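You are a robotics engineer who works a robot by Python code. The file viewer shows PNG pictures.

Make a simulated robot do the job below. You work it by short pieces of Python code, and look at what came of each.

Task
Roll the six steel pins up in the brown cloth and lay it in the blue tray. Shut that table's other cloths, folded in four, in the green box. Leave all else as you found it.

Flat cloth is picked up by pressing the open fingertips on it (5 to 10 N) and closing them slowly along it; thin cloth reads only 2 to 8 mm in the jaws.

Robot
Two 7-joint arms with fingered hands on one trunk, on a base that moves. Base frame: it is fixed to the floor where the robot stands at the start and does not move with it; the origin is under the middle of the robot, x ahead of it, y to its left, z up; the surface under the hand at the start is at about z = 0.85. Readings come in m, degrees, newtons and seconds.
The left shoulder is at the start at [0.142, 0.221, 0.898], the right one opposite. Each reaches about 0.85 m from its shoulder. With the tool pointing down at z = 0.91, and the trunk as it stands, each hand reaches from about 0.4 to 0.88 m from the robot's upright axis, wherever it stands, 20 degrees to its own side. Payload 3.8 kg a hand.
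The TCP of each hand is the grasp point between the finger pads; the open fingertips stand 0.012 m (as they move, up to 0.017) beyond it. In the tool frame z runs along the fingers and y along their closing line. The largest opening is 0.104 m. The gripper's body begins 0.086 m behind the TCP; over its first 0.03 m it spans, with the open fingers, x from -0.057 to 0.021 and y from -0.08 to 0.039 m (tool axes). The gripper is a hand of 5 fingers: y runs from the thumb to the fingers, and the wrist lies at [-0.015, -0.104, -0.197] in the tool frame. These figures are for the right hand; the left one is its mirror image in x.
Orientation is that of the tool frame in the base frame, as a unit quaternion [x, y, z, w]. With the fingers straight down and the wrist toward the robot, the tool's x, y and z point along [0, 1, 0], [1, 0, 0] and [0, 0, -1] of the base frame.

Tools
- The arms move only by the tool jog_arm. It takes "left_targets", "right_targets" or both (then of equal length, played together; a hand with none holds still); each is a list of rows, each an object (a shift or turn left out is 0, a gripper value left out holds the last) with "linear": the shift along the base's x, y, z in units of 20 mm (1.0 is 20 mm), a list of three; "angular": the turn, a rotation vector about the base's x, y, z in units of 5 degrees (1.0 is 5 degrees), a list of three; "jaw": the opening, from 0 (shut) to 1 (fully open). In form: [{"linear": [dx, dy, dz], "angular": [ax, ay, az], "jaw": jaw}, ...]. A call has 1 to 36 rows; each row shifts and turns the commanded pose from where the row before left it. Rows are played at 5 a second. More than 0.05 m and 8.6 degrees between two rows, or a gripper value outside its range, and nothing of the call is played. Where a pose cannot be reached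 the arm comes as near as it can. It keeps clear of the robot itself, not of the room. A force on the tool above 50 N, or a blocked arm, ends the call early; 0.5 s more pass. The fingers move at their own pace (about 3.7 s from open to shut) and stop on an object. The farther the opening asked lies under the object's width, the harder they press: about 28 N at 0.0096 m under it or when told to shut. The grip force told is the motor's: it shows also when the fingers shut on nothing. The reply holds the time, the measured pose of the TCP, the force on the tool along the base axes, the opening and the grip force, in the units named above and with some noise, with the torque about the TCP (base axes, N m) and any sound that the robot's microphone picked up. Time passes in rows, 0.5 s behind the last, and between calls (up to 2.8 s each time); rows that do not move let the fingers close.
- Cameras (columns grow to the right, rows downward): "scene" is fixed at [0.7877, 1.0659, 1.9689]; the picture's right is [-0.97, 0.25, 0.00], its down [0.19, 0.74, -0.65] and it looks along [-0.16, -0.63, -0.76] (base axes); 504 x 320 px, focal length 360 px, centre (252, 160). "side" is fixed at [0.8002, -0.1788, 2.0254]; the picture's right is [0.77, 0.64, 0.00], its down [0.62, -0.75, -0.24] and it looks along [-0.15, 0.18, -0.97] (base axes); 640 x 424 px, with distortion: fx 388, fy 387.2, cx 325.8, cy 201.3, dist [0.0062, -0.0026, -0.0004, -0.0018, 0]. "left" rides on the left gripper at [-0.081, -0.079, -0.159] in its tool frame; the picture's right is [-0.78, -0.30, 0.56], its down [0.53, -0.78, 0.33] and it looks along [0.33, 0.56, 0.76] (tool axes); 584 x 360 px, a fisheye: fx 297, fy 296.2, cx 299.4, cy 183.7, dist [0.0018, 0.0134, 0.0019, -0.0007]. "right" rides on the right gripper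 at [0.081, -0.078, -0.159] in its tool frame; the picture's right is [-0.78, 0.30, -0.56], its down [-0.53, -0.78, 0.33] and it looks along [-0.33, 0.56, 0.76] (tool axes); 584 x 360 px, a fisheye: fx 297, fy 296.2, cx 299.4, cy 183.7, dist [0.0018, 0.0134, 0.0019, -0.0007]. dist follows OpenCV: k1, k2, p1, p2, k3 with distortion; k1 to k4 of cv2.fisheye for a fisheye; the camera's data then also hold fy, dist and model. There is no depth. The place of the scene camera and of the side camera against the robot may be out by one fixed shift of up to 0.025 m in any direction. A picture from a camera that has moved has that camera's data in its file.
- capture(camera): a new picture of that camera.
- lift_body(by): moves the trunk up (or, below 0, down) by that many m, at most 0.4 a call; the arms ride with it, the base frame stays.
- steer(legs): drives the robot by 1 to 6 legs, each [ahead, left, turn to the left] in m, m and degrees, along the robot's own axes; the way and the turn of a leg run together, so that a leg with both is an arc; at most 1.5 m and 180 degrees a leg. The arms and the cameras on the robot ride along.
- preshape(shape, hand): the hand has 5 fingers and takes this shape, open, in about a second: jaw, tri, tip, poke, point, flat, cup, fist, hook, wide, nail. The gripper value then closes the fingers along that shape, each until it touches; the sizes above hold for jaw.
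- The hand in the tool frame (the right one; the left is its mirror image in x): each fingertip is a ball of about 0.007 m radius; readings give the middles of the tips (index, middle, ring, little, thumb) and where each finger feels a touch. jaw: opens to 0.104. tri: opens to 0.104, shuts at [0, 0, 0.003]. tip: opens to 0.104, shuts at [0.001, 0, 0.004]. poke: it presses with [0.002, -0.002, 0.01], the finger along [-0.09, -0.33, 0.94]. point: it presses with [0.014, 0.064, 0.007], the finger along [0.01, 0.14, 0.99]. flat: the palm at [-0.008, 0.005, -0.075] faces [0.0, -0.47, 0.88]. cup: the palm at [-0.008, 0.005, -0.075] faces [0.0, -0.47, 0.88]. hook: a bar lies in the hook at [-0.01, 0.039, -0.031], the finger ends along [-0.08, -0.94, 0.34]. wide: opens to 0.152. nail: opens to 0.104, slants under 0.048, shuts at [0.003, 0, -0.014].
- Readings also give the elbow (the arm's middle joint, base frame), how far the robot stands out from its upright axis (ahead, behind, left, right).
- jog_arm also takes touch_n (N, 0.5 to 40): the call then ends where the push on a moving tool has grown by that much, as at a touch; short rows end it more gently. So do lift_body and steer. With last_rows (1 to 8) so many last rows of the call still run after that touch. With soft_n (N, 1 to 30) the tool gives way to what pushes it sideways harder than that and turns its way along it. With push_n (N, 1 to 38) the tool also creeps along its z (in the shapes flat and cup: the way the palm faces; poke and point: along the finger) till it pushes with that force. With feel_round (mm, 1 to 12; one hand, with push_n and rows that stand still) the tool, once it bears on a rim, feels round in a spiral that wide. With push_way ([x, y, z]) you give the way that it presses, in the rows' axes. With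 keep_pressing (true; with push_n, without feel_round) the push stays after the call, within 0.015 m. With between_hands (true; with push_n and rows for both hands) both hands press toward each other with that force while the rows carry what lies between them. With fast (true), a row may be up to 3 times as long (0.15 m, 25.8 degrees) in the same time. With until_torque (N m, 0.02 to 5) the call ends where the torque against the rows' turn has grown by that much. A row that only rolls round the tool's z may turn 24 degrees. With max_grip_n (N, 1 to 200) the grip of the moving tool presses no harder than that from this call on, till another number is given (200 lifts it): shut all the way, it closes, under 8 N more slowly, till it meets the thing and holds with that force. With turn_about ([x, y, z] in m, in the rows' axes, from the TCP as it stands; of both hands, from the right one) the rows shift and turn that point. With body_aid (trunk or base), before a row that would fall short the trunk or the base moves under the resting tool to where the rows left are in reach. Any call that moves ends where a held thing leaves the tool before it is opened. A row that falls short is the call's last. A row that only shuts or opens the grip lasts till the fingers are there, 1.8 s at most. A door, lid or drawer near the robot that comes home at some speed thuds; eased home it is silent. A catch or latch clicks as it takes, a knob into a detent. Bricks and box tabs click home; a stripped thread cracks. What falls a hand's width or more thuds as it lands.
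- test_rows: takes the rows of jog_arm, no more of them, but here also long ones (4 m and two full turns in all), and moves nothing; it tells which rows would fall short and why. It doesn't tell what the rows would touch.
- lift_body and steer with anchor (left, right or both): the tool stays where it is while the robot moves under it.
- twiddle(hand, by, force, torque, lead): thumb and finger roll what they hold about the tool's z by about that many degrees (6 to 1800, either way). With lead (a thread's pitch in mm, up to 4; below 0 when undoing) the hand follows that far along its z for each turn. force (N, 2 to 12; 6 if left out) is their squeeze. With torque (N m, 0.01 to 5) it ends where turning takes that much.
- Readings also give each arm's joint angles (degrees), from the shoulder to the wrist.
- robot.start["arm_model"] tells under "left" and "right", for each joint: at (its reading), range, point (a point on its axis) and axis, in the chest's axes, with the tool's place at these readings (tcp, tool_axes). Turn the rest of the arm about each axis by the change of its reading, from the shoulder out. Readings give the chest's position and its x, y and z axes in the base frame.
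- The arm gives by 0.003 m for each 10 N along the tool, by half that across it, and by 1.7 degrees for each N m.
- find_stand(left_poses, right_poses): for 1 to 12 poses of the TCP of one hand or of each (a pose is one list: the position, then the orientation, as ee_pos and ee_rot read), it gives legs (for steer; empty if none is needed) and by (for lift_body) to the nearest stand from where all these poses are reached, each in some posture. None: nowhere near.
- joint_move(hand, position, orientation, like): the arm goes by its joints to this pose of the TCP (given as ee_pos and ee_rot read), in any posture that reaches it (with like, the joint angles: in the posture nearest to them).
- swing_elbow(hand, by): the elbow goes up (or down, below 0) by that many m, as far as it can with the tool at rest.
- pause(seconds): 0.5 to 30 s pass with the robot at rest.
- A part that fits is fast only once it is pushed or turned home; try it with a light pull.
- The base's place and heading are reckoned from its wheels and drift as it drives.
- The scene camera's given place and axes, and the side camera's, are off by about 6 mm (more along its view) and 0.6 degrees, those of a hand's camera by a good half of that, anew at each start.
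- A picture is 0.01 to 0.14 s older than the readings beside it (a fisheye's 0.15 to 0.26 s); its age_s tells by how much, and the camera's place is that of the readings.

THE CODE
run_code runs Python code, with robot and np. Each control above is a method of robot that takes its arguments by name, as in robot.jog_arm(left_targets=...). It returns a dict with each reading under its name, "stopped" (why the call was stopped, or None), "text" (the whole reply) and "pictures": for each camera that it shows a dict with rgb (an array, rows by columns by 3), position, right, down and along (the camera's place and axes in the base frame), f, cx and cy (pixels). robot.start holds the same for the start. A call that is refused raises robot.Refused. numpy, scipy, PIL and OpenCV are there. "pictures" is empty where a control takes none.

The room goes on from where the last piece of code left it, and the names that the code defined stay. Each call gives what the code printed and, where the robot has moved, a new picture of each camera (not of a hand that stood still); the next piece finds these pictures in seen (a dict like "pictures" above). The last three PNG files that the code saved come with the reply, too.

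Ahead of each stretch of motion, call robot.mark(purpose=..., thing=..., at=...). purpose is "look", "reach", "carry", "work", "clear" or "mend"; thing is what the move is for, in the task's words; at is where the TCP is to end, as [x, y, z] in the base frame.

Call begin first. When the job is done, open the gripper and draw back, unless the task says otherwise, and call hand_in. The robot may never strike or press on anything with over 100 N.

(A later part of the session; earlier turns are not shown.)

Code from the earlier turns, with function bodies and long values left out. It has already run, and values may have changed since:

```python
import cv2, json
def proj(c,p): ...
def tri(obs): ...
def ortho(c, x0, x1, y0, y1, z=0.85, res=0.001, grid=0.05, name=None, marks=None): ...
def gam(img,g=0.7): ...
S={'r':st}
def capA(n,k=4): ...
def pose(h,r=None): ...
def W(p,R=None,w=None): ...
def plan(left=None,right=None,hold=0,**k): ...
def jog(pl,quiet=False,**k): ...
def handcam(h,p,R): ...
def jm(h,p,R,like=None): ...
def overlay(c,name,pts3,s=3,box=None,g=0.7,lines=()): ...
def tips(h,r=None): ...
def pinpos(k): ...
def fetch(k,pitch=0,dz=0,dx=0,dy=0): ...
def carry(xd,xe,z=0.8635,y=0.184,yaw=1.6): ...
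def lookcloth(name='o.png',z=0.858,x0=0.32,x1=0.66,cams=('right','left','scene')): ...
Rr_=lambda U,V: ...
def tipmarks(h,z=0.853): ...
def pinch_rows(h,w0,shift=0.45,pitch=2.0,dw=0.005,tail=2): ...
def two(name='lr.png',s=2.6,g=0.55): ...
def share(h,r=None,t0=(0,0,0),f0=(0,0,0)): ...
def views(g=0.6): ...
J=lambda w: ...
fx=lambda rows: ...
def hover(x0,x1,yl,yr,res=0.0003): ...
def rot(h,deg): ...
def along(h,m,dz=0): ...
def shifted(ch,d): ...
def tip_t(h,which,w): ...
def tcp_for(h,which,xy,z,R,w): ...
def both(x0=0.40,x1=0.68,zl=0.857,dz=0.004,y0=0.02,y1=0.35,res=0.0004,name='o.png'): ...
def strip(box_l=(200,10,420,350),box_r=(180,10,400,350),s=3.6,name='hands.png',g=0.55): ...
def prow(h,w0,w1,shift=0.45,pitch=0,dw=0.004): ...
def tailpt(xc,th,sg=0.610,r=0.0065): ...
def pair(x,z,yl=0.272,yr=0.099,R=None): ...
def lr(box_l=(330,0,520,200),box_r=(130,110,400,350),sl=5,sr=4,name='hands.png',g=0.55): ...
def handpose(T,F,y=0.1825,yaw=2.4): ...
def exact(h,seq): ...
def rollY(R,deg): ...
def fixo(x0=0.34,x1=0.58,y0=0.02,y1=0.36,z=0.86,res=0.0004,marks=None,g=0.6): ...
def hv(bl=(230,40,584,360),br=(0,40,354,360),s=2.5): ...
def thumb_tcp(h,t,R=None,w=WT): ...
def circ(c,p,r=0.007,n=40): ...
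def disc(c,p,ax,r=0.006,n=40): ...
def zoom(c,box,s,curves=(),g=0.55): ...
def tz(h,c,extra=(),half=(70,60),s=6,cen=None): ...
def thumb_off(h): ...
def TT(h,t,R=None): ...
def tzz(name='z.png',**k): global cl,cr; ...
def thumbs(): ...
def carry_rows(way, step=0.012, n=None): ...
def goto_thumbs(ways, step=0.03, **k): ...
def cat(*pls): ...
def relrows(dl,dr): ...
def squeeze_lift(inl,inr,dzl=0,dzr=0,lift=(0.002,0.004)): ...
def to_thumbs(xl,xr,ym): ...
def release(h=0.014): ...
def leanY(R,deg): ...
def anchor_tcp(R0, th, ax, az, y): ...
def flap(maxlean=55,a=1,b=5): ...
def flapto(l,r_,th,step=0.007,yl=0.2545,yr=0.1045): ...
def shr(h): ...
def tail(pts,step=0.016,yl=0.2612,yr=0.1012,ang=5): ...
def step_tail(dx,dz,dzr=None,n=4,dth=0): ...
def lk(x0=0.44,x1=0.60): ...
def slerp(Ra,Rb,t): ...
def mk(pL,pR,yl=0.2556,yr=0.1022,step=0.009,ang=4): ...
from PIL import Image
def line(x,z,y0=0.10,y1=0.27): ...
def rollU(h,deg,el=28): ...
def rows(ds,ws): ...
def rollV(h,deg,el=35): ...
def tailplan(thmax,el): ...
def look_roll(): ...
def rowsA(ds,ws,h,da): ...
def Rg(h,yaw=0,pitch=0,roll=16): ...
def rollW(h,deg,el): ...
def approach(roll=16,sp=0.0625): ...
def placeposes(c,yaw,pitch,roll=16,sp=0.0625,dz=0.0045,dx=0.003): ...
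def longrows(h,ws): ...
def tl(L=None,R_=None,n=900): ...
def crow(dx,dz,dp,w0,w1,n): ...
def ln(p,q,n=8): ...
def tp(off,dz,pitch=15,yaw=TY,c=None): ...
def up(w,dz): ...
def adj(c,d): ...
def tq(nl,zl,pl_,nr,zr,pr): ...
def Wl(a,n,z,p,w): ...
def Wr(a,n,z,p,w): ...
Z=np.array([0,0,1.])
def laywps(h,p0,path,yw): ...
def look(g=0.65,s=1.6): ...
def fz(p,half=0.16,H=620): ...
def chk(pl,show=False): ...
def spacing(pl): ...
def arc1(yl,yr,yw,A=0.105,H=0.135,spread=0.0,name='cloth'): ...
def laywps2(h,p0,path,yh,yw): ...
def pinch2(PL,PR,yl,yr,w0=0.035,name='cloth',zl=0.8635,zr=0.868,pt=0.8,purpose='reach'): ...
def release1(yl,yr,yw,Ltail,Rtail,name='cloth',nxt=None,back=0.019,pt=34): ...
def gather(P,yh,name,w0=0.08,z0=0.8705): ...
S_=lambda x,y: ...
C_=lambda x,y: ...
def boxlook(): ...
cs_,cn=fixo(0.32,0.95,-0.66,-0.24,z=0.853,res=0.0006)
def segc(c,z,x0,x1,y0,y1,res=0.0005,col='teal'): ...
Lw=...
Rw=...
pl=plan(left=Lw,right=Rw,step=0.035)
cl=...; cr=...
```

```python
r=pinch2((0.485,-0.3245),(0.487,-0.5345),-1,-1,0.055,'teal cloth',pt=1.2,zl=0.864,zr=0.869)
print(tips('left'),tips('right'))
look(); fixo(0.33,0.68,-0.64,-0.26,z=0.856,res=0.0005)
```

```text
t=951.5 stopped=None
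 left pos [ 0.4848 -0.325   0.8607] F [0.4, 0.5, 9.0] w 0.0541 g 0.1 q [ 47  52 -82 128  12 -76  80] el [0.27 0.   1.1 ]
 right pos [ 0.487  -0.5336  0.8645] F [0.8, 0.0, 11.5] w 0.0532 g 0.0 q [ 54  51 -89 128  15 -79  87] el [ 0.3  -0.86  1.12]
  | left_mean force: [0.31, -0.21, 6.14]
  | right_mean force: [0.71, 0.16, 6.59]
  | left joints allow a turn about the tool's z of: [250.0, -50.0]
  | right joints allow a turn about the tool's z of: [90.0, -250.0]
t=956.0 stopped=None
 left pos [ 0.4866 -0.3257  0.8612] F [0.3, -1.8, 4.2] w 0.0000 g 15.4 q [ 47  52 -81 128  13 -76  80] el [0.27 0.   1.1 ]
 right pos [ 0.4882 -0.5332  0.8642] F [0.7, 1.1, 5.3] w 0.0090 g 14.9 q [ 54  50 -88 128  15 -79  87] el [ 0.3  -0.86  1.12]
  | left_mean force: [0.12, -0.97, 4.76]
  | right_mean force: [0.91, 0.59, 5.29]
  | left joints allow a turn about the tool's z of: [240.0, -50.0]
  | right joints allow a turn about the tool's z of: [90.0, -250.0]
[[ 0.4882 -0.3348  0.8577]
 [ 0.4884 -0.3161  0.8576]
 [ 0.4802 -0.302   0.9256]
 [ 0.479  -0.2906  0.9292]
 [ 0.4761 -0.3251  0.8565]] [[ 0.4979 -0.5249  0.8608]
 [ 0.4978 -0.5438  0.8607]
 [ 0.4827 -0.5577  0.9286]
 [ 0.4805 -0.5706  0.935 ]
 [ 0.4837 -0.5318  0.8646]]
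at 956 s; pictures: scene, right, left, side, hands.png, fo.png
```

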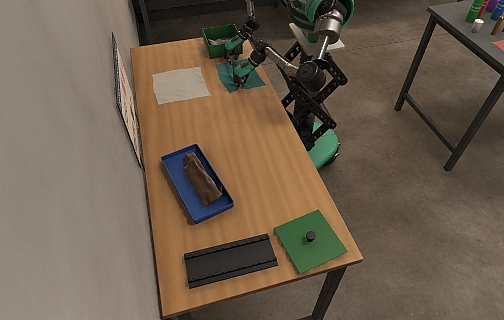

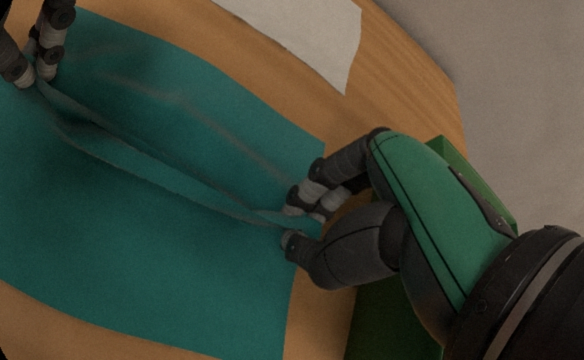

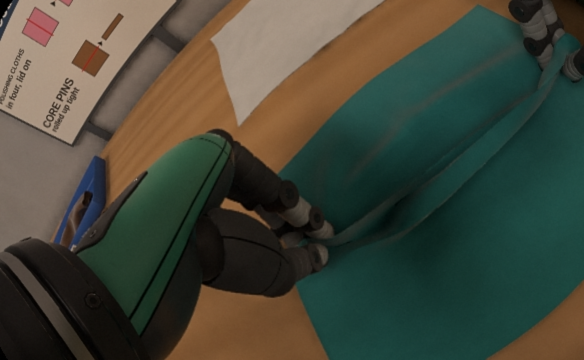

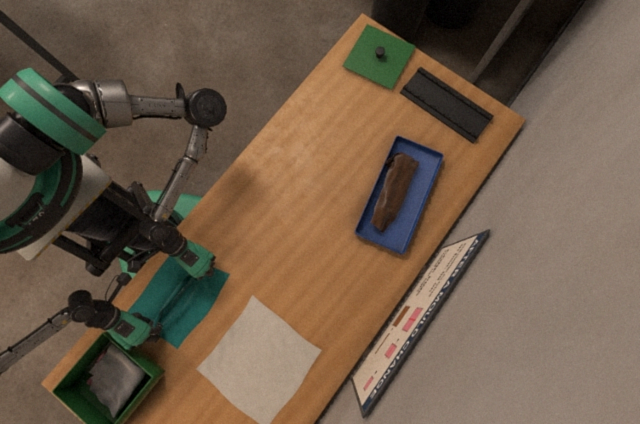

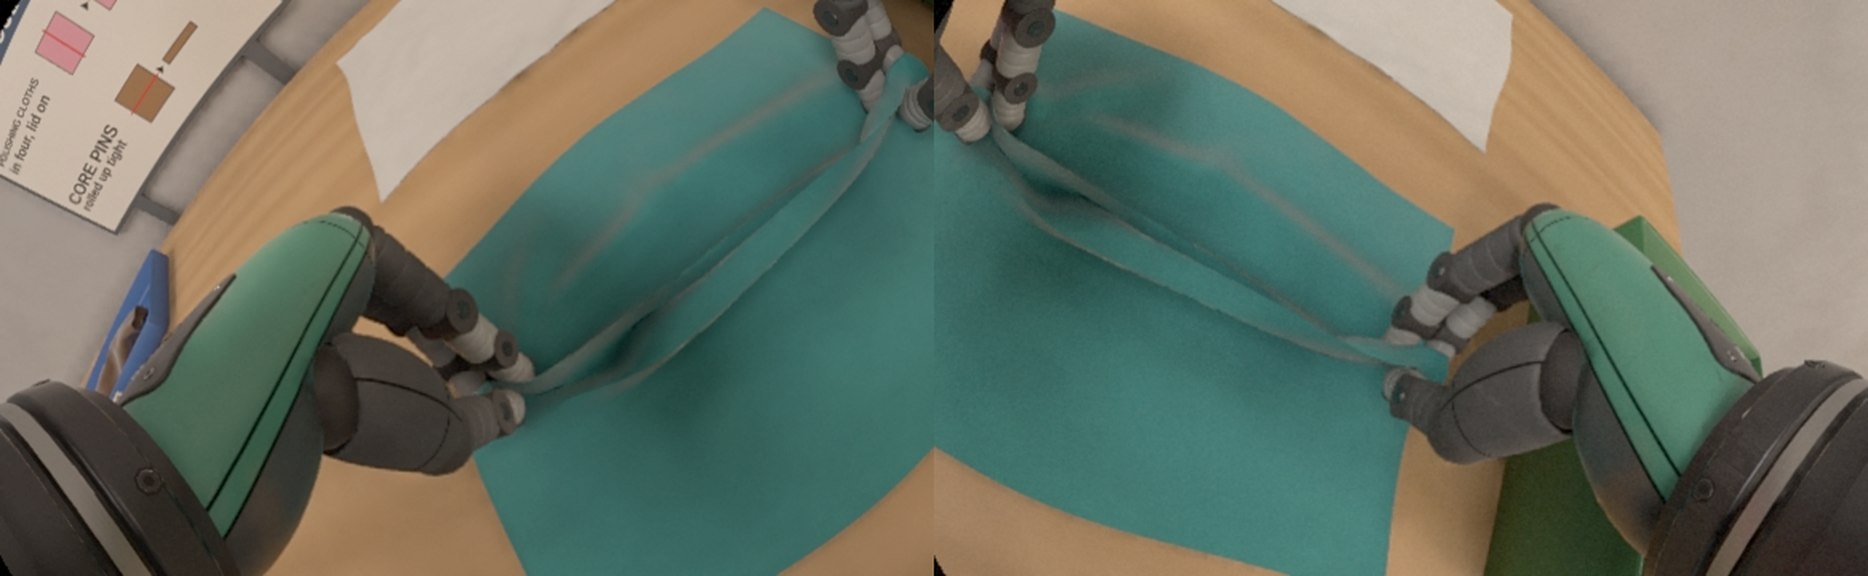

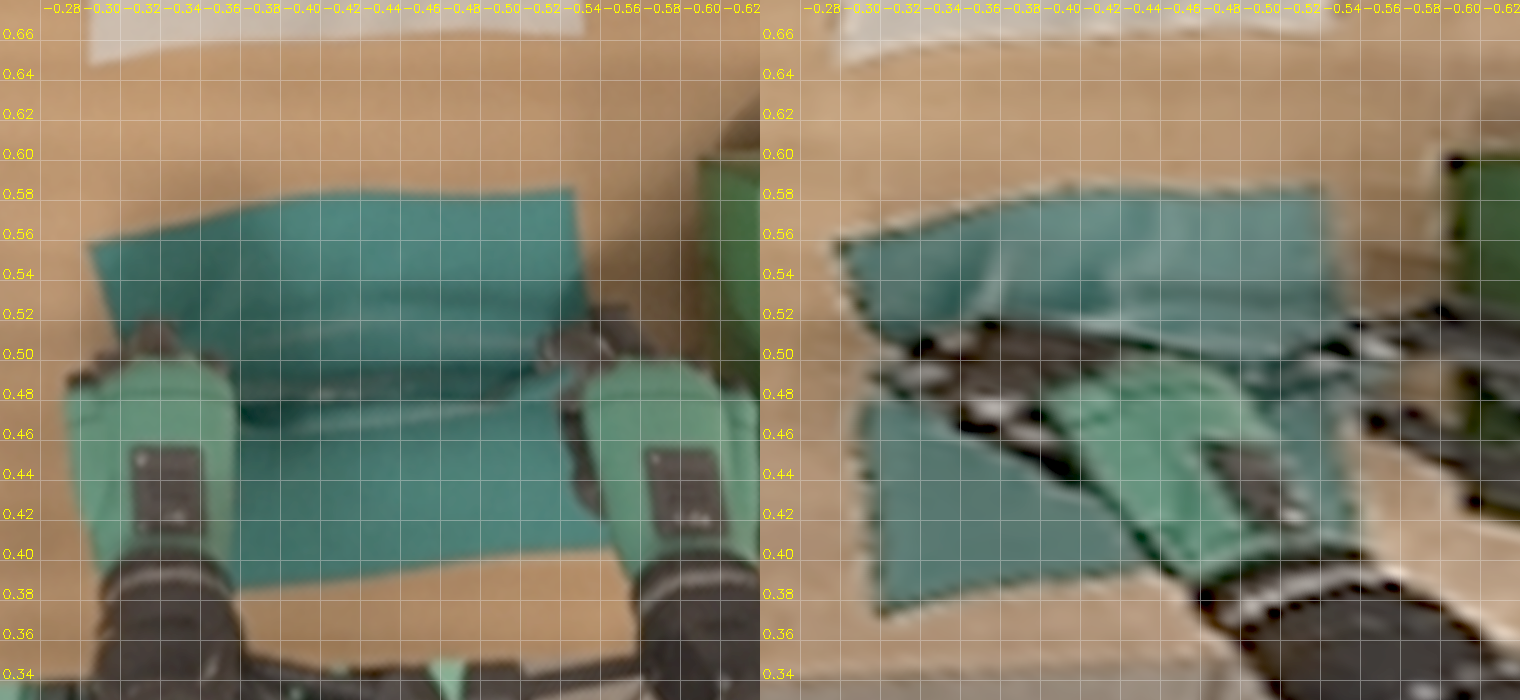

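```python
cl=capA('left',4); cr=capA('right',4)
a=zoom(cl,(230,110,470,330),3.6); b=zoom(cr,(0,0,240,220),3.6)
Image.fromarray(gam(np.hstack([a,b]))).save('a.png')
both(0.33,0.66,0.851,0.004,-0.62,-0.26,0.0004)
```

```text
at 956 s; pictures: a.png, o.png
```

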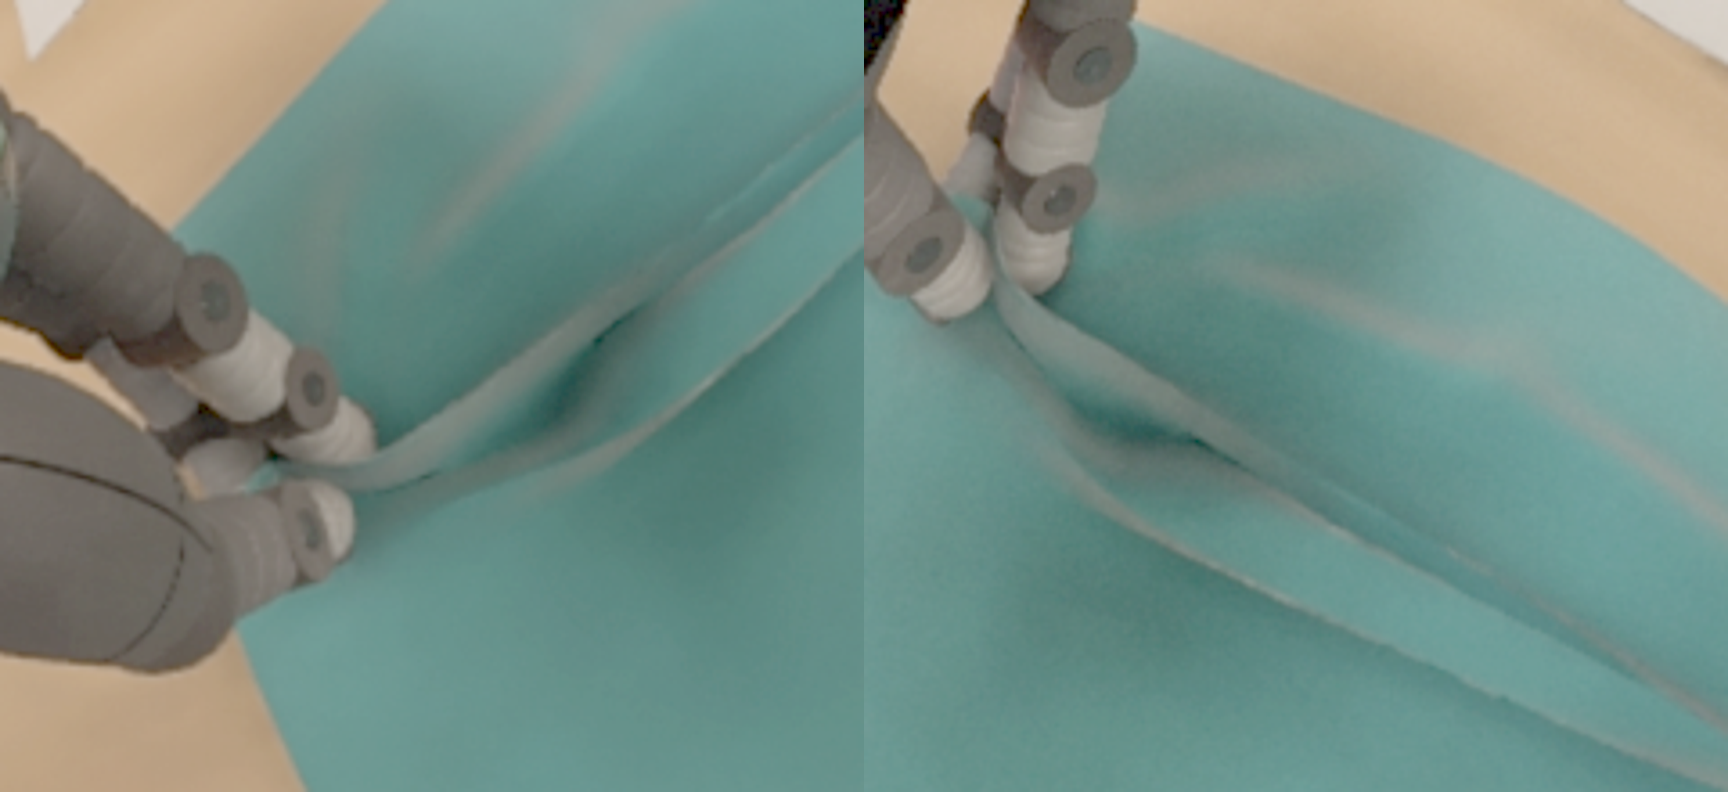

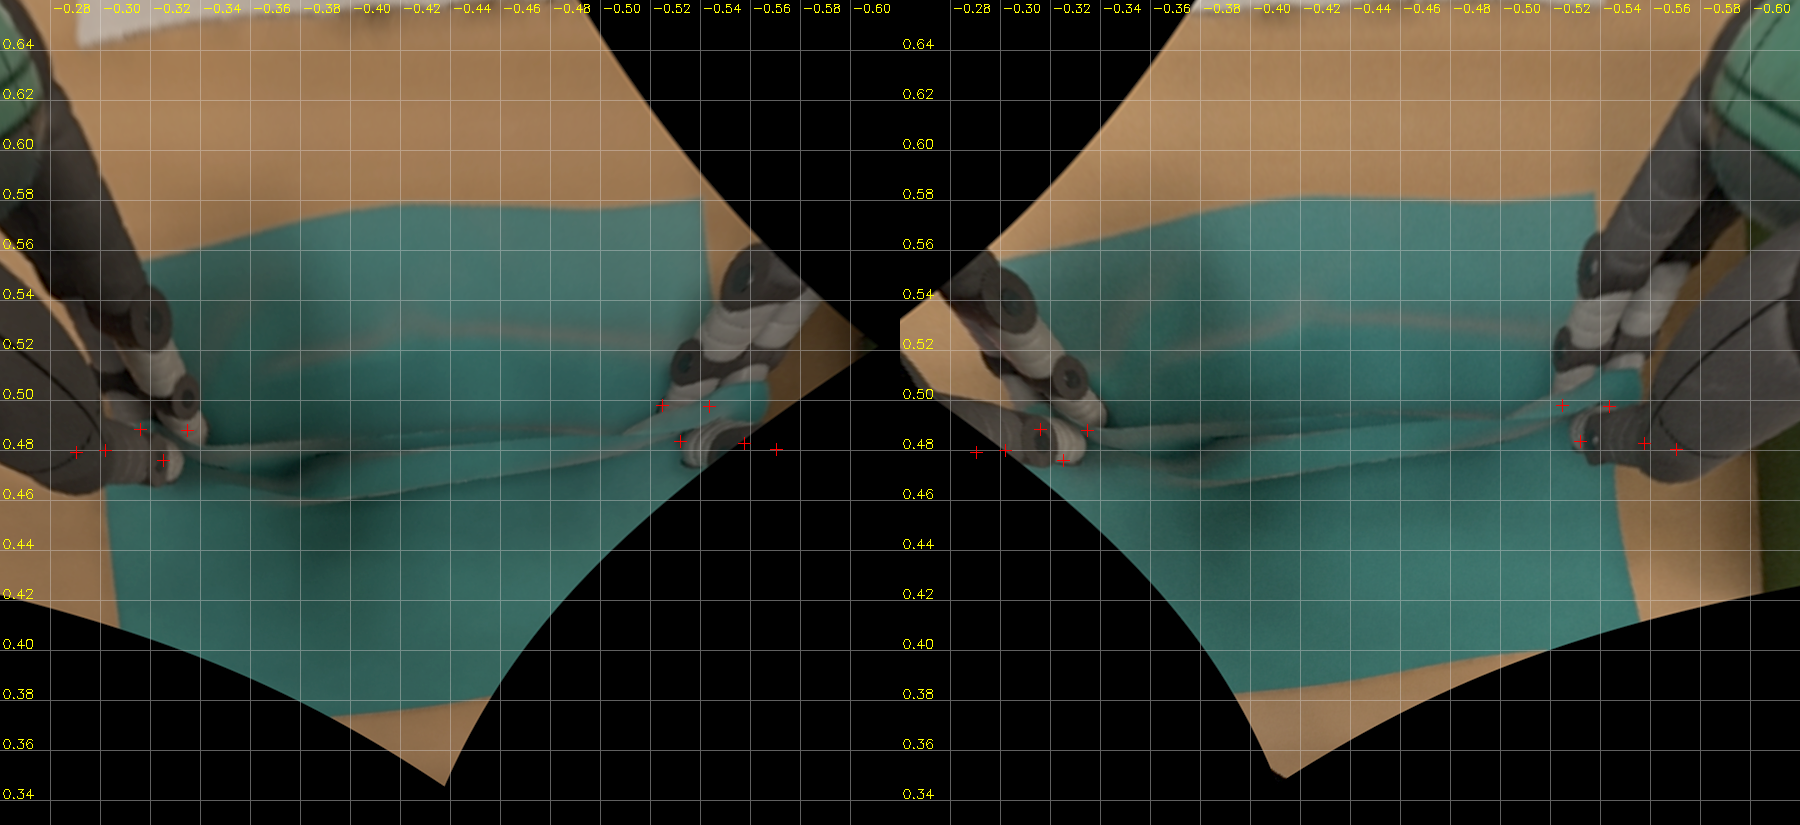

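```python
pL,_=pose('left'); pR,_=pose('right'); pL0,pR0=pL.copy(),pR.copy()
Lw=[W(pL+[0,0,0.012],Rg('left',-1,0.5,0)),W(pL+[0.006,0,0.04],Rg('left',-1,0.5,0))]
Rw=[W(pR+[0,0,0.012],Rg('right',-1,0.5,0)),W(pR+[0.006,0,0.04],Rg('right',-1,0.5,0))]
pl=plan(left=Lw,right=Rw,step=0.015)
if chk(pl):
    robot.mark(purpose='work',thing='teal cloth',at=list(pL+[0.006,0,0.04]))
    r=jog(pl)
    look(); fixo(0.33,0.68,-0.64,-0.26,z=0.856,res=0.0005)
```

```text
t=957.3 stopped=None
 left pos [ 0.4926 -0.3246  0.8992] F [0.2, -0.2, 0.4] w 0.0000 g 15.1 q [ 50  53 -78 131  19 -80  78] el [0.28 0.   1.12]
 right pos [ 0.4944 -0.5336  0.9022] F [0.6, 1.0, 0.1] w 0.0087 g 15.3 q [ 57  51 -84 131  22 -83  84] el [ 0.31 -0.86  1.13]
  | left joints allow a turn about the tool's z of: [240.0, -90.0]
  | right joints allow a turn about the tool's z of: [90.0, -250.0]
at 957 s; pictures: scene, right, left, side, hands.png, fo.png
```

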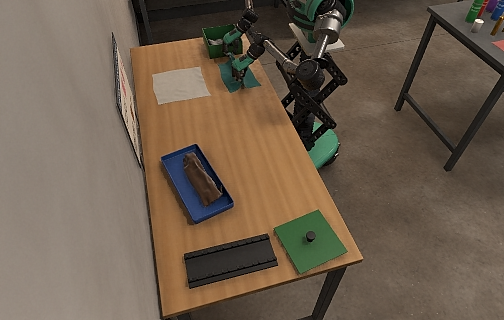

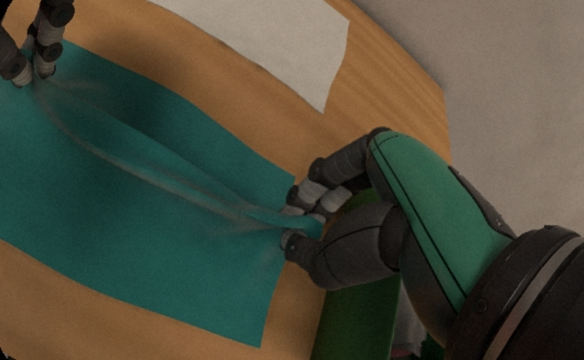

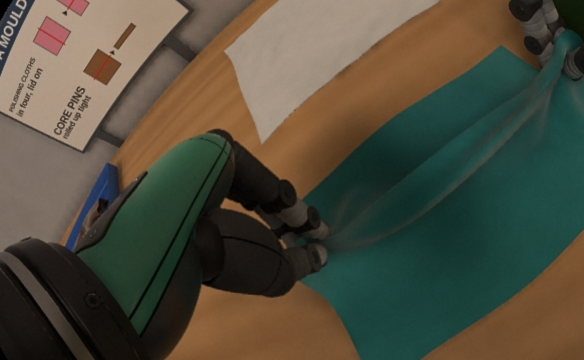

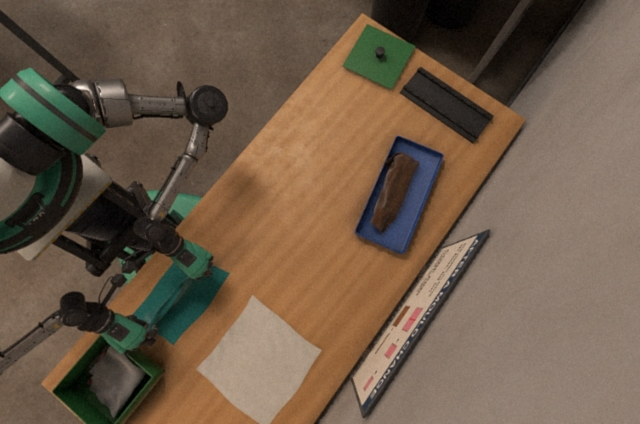

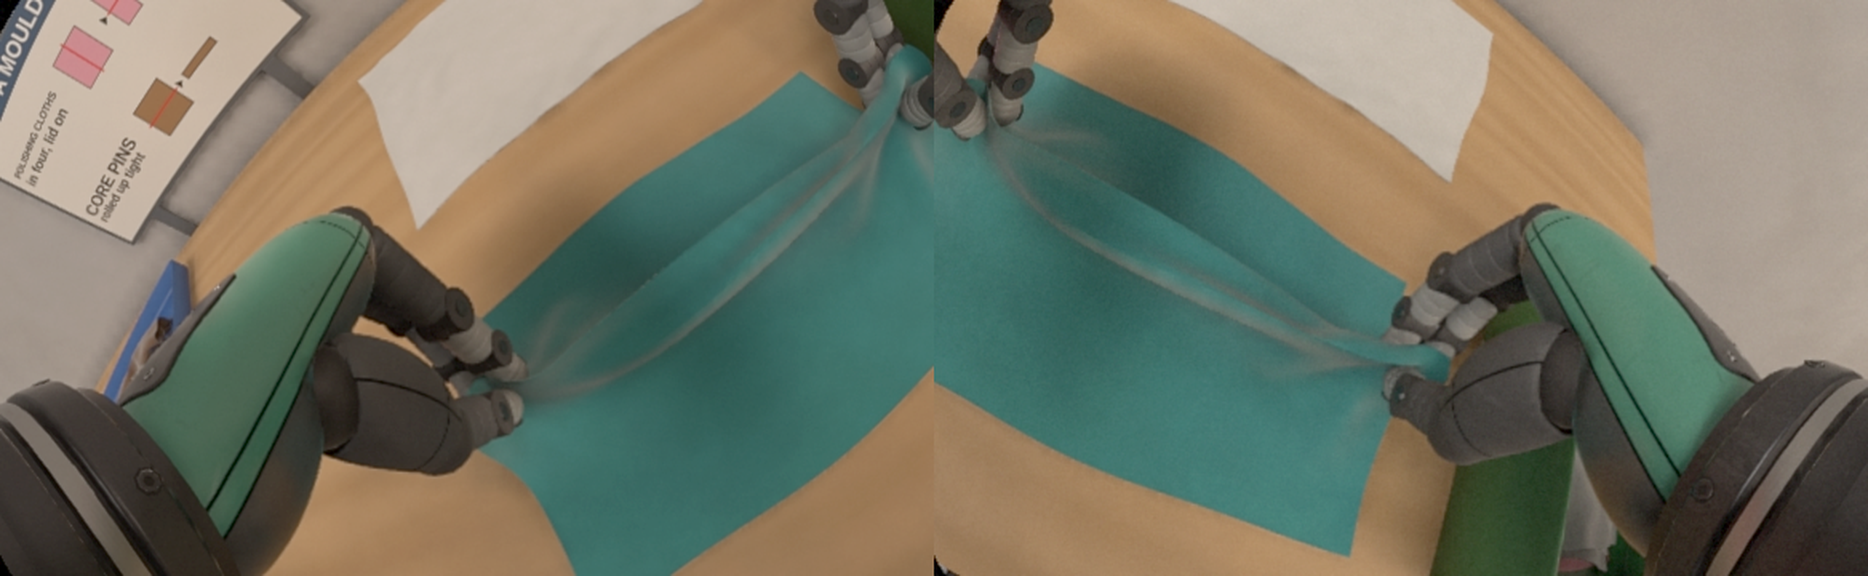

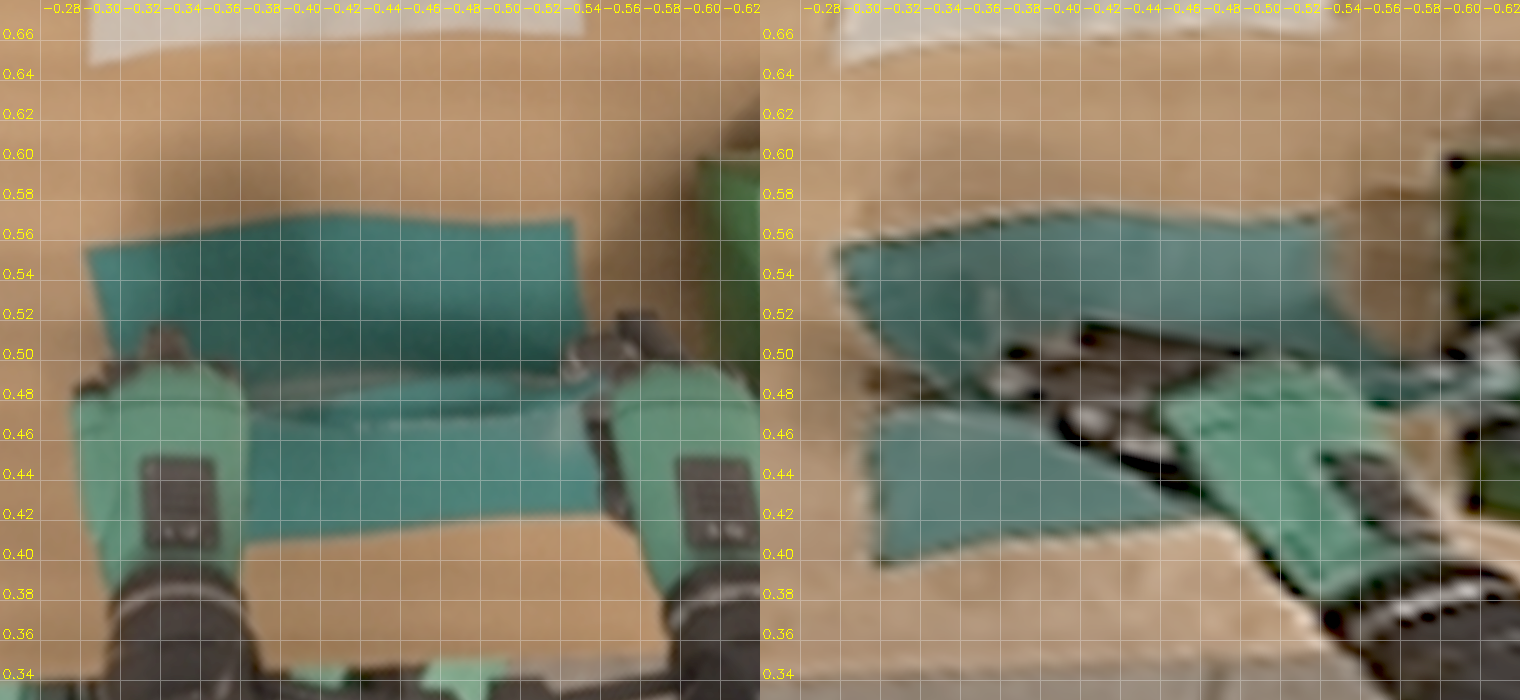

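```python
yw=-1; u=np.array([np.cos(np.radians(yw)),np.sin(np.radians(yw)),0]); v=np.array([-u[1],u[0],0])
A,H=0.108,0.125
arc=[(0.33,0.65,0.3,4),(0.67,0.89,0.7,12),(1,1,1,24)]
Lw=[W(pL0+u*a*A+Z*b*H+v*s*0.013,Rg('left',-1,pt,0)) for a,b,s,pt in arc]
Rw=[W(pR0+u*a*A+Z*b*H+v*s*0.009,Rg('right',-1,pt,0)) for a,b,s,pt in arc]
pl=plan(left=Lw,right=Rw,step=0.02)
print(len(pl['left_targets']))
if chk(pl):
    robot.mark(purpose='work',thing='teal cloth',at=list(Lw[-1]['p']))
    r=jog(pl)
    look(); fz((pose('left')[0]+pose('right')[0])/2-Z*0.06,0.2)
```

```text
9
t=959.6 stopped=None
 left pos [ 0.5947 -0.3144  0.9861] F [0.5, -1.5, 0.2] w 0.0000 g 15.6 q [ 55  53 -74 128   4 -73  79] el [0.29 0.   1.13]
 right pos [ 0.5963 -0.5261  0.9895] F [0.8, 1.3, -0.1] w 0.0063 g 15.0 q [ 64  49 -83 127   4 -80  85] el [ 0.33 -0.85  1.15]
  | left joints allow a turn about the tool's z of: [250.0, -80.0]
  | right joints allow a turn about the tool's z of: [50.0, -260.0]
at 960 s; pictures: scene, right, left, side, hands.png, fz.png
```

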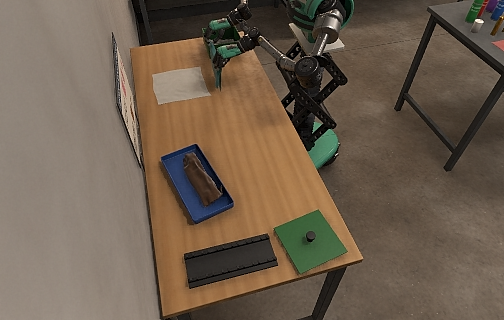

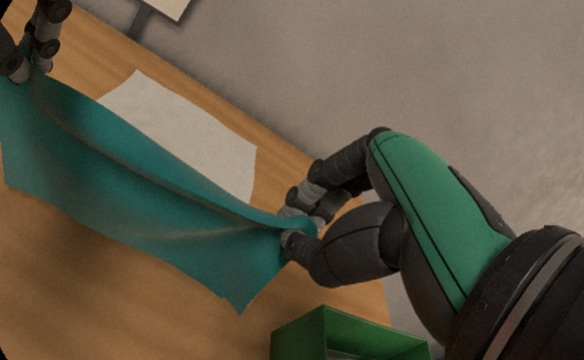

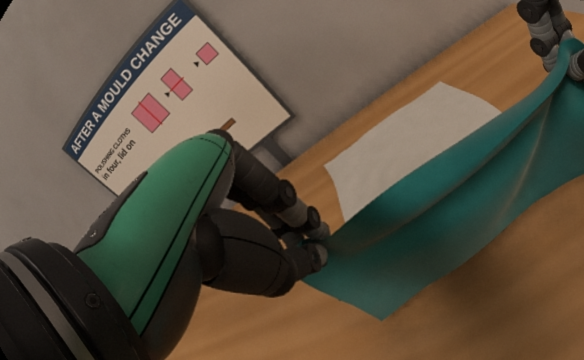

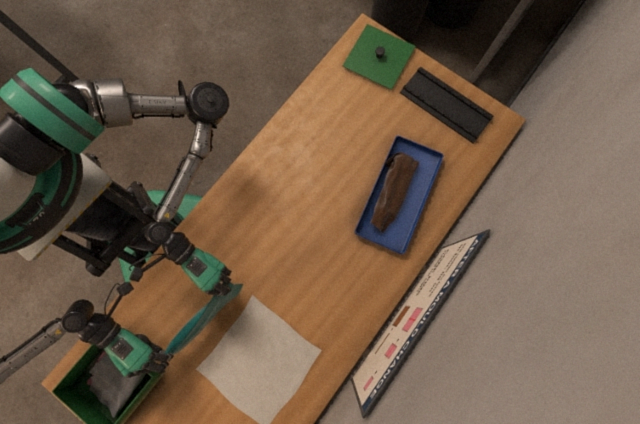

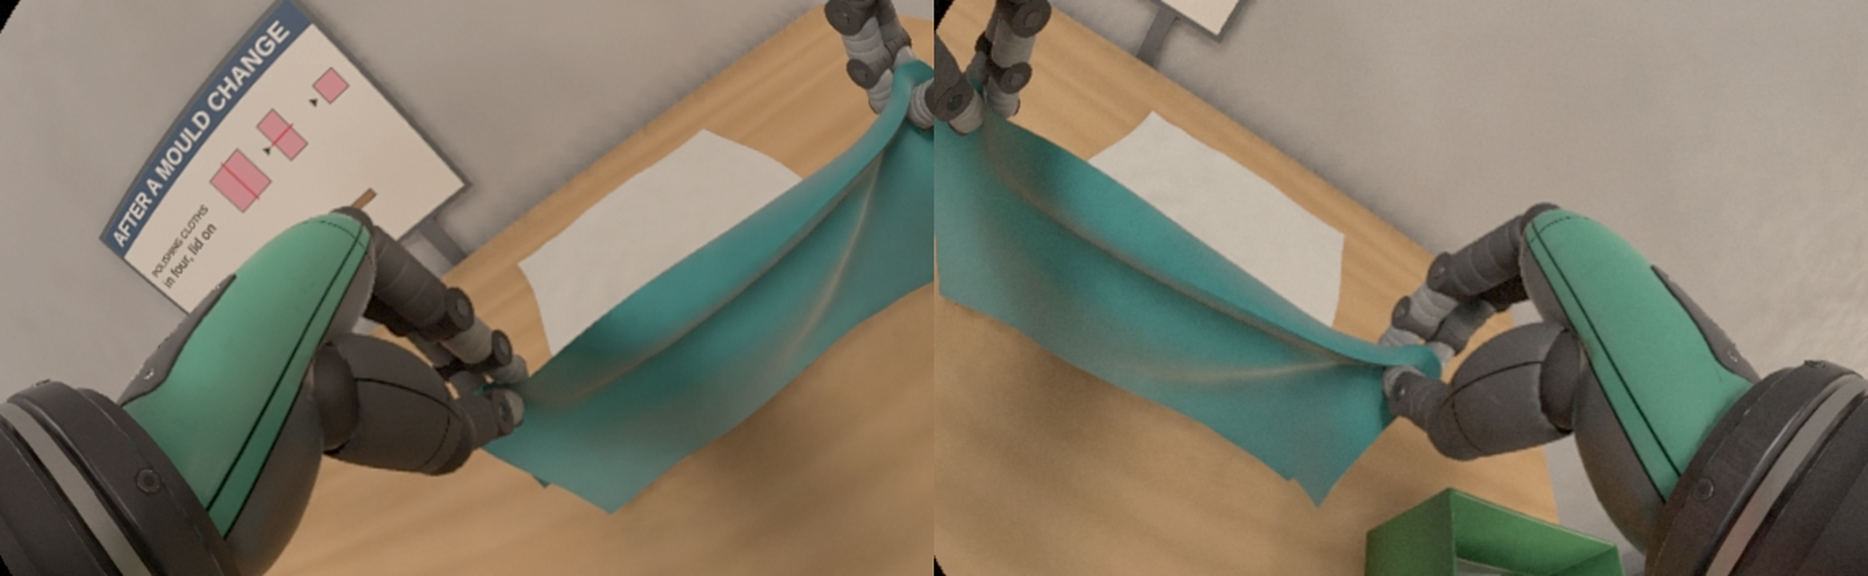

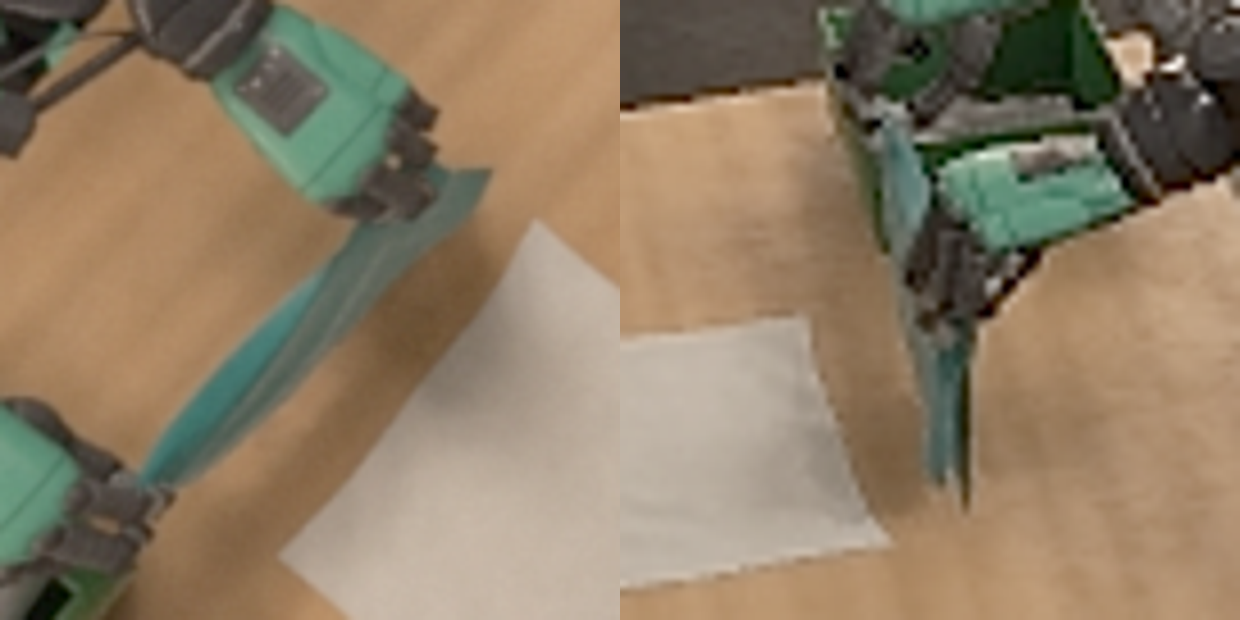

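```python
cl=capA('left',4); cr=capA('right',4); cs=capA('side',8); cc=capA('scene',8)
def orthoX(c,x,y0,y1,z0,z1,res=0.0004,grid=0.02):
    ys=np.arange(y1,y0,-res); zs=np.arange(z1,z0,-res)
    Zz,Y=np.meshgrid(zs,ys,indexing='ij')
    uv=proj(c,np.stack([np.full_like(Y,x),Y,Zz],-1)).astype(np.float32)
    im=np.ascontiguousarray(cv2.remap(c['rgb'],uv[...,0],uv[...,1],cv2.INTER_CUBIC))
    for z in np.arange(np.ceil(z0/grid)*grid,z1,grid):
        r=int((z1-z)/res); cv2.line(im,(0,r),(im.shape[1],r),(200,200,200),1); cv2.putText(im,'%.2f'%z,(2,r-2),0,0.45,(255,255,0),1)
    for y in np.arange(np.ceil(y0/grid)*grid,y1,grid):
        q=int((y1-y)/res); cv2.line(im,(q,0),(q,im.shape[0]),(200,200,200),1); cv2.putText(im,'%.2f'%y,(q+2,12),0,0.4,(255,255,0),1)
    return im
Image.fromarray(gam(np.hstack([orthoX(cl,0.592,-0.58,-0.24,0.84,1.02),orthoX(cr,0.594,-0.58,-0.24,0.84,1.02)]))).save('o.png')
print(tri([(cl,(381.5,321)),(cr,(2.5,184))]))
Image.fromarray(gam(np.hstack([zoom(cc,(200,40,240,100),14),zoom(cs,(205,270,260,325),840/55)[:840]]))).save('a.png')
```

```text
(array([ 0.5871, -0.3048,  0.8599]), [array([-1.3, -3.7]), array([-2.6,  3.3])])
at 960 s; pictures: o.png, a.png
```

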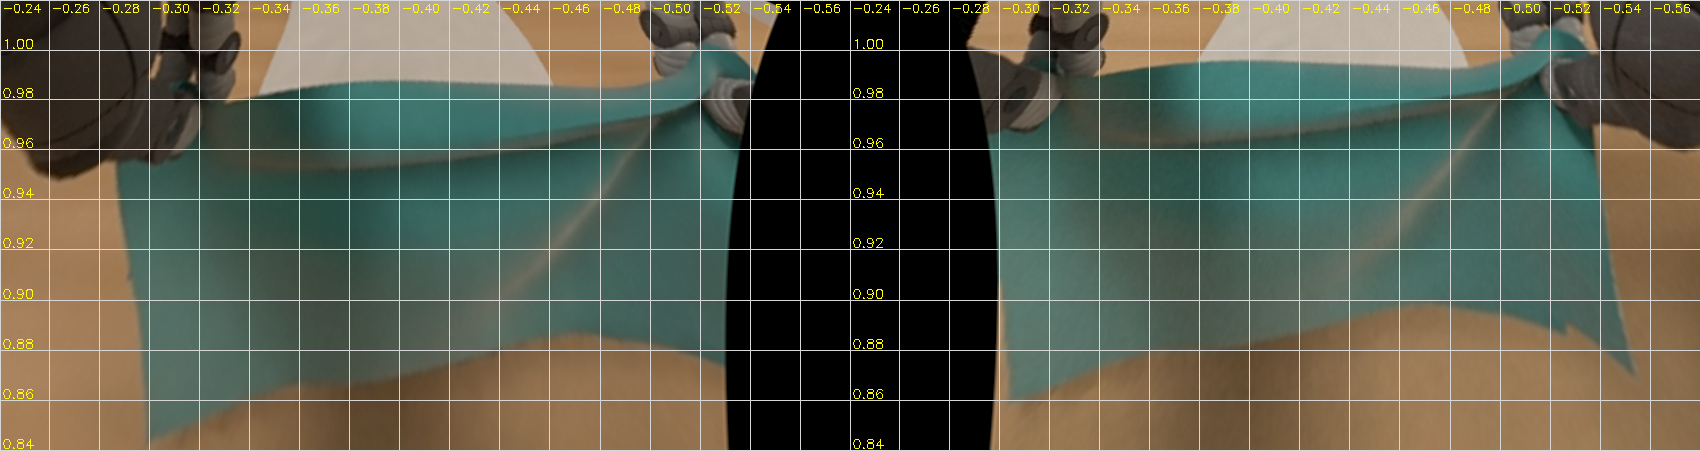

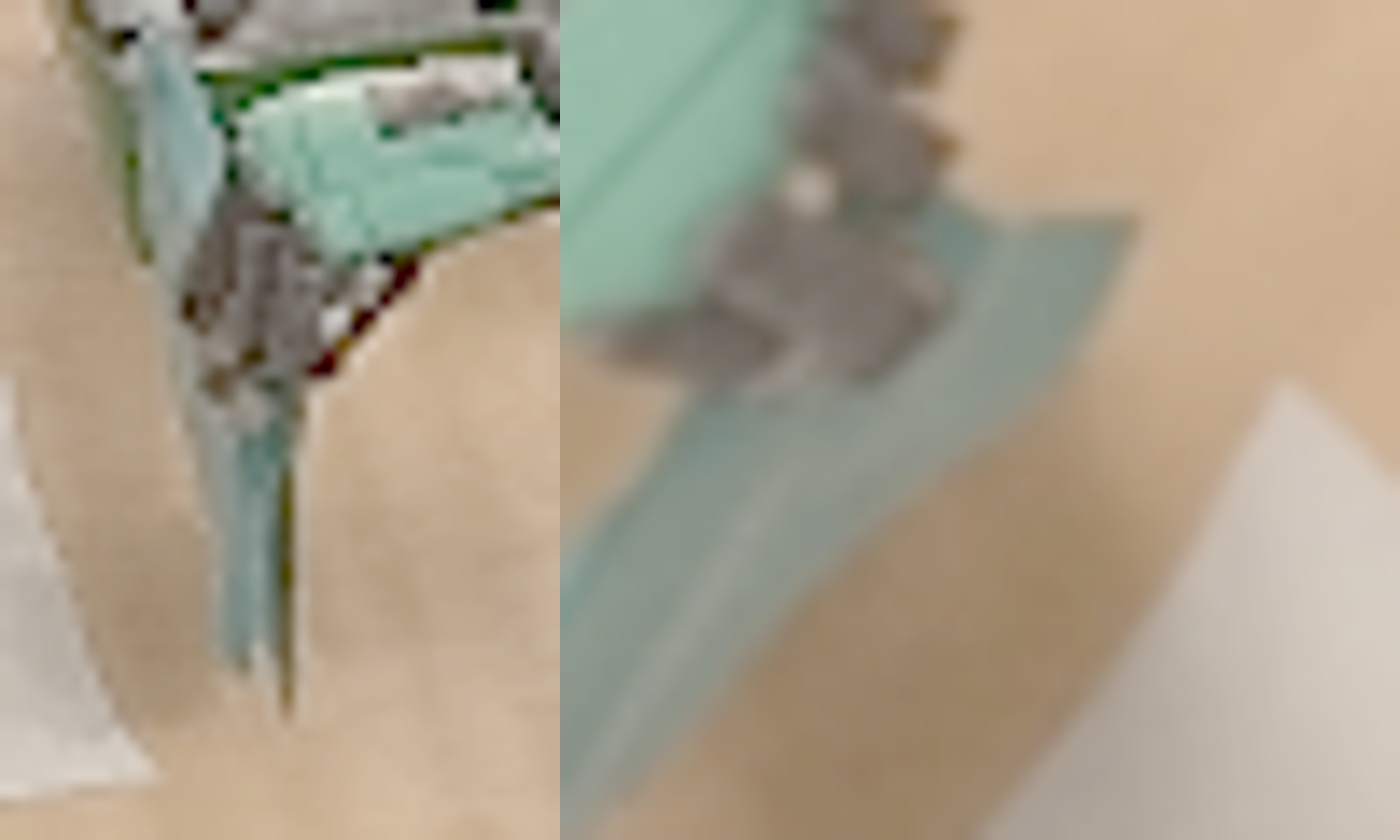

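```python
print(tri([(cl,(341,304)),(cc,(217,88)),(cs,(242.6,284.1))]))
pL,_=pose('left'); pR,_=pose('right')
path=[(-0.004,0.968,30),(-0.018,0.945,35),(-0.045,0.918,37),(-0.08,0.893,38),(-0.112,0.877,38)]
pl=plan(left=laywps2('left',pL,path,-1,-1),right=laywps2('right',pR,path,-1,-1),step=0.018)
print(len(pl['left_targets']))
if chk(pl,True):
    robot.mark(purpose='work',thing='teal cloth',at=[0.483,-0.312,0.877])
    r=jog(pl)
    look(); fixo(0.40,0.68,-0.62,-0.24,z=0.858,res=0.0005)
```

```text
(array([ 0.61  , -0.291 ,  0.8933]), [array([  4.3, -13.6]), array([1.5, 0.6]), array([ 0.3, -2.4])])
11
every row is in reach
t=963.1 stopped=None
 left pos [ 0.4822 -0.3137  0.8776] F [0.7, -1.3, 0.3] w 0.0000 g 14.8 q [ 31  55 -91 128 -49 -77 103] el [0.22 0.01 1.08]
 right pos [ 0.4846 -0.5243  0.8816] F [1.1, 2.1, 0.0] w 0.0056 g 15.7 q [  44   47 -103  127  -43  -90  105] el [ 0.28 -0.85  1.08]
  | left joints allow a turn about the tool's z of: [310.0, -130.0]
  | right joints allow a turn about the tool's z of: [110.0, -320.0]
at 963 s; pictures: scene, right, left, side, hands.png, fo.png
```

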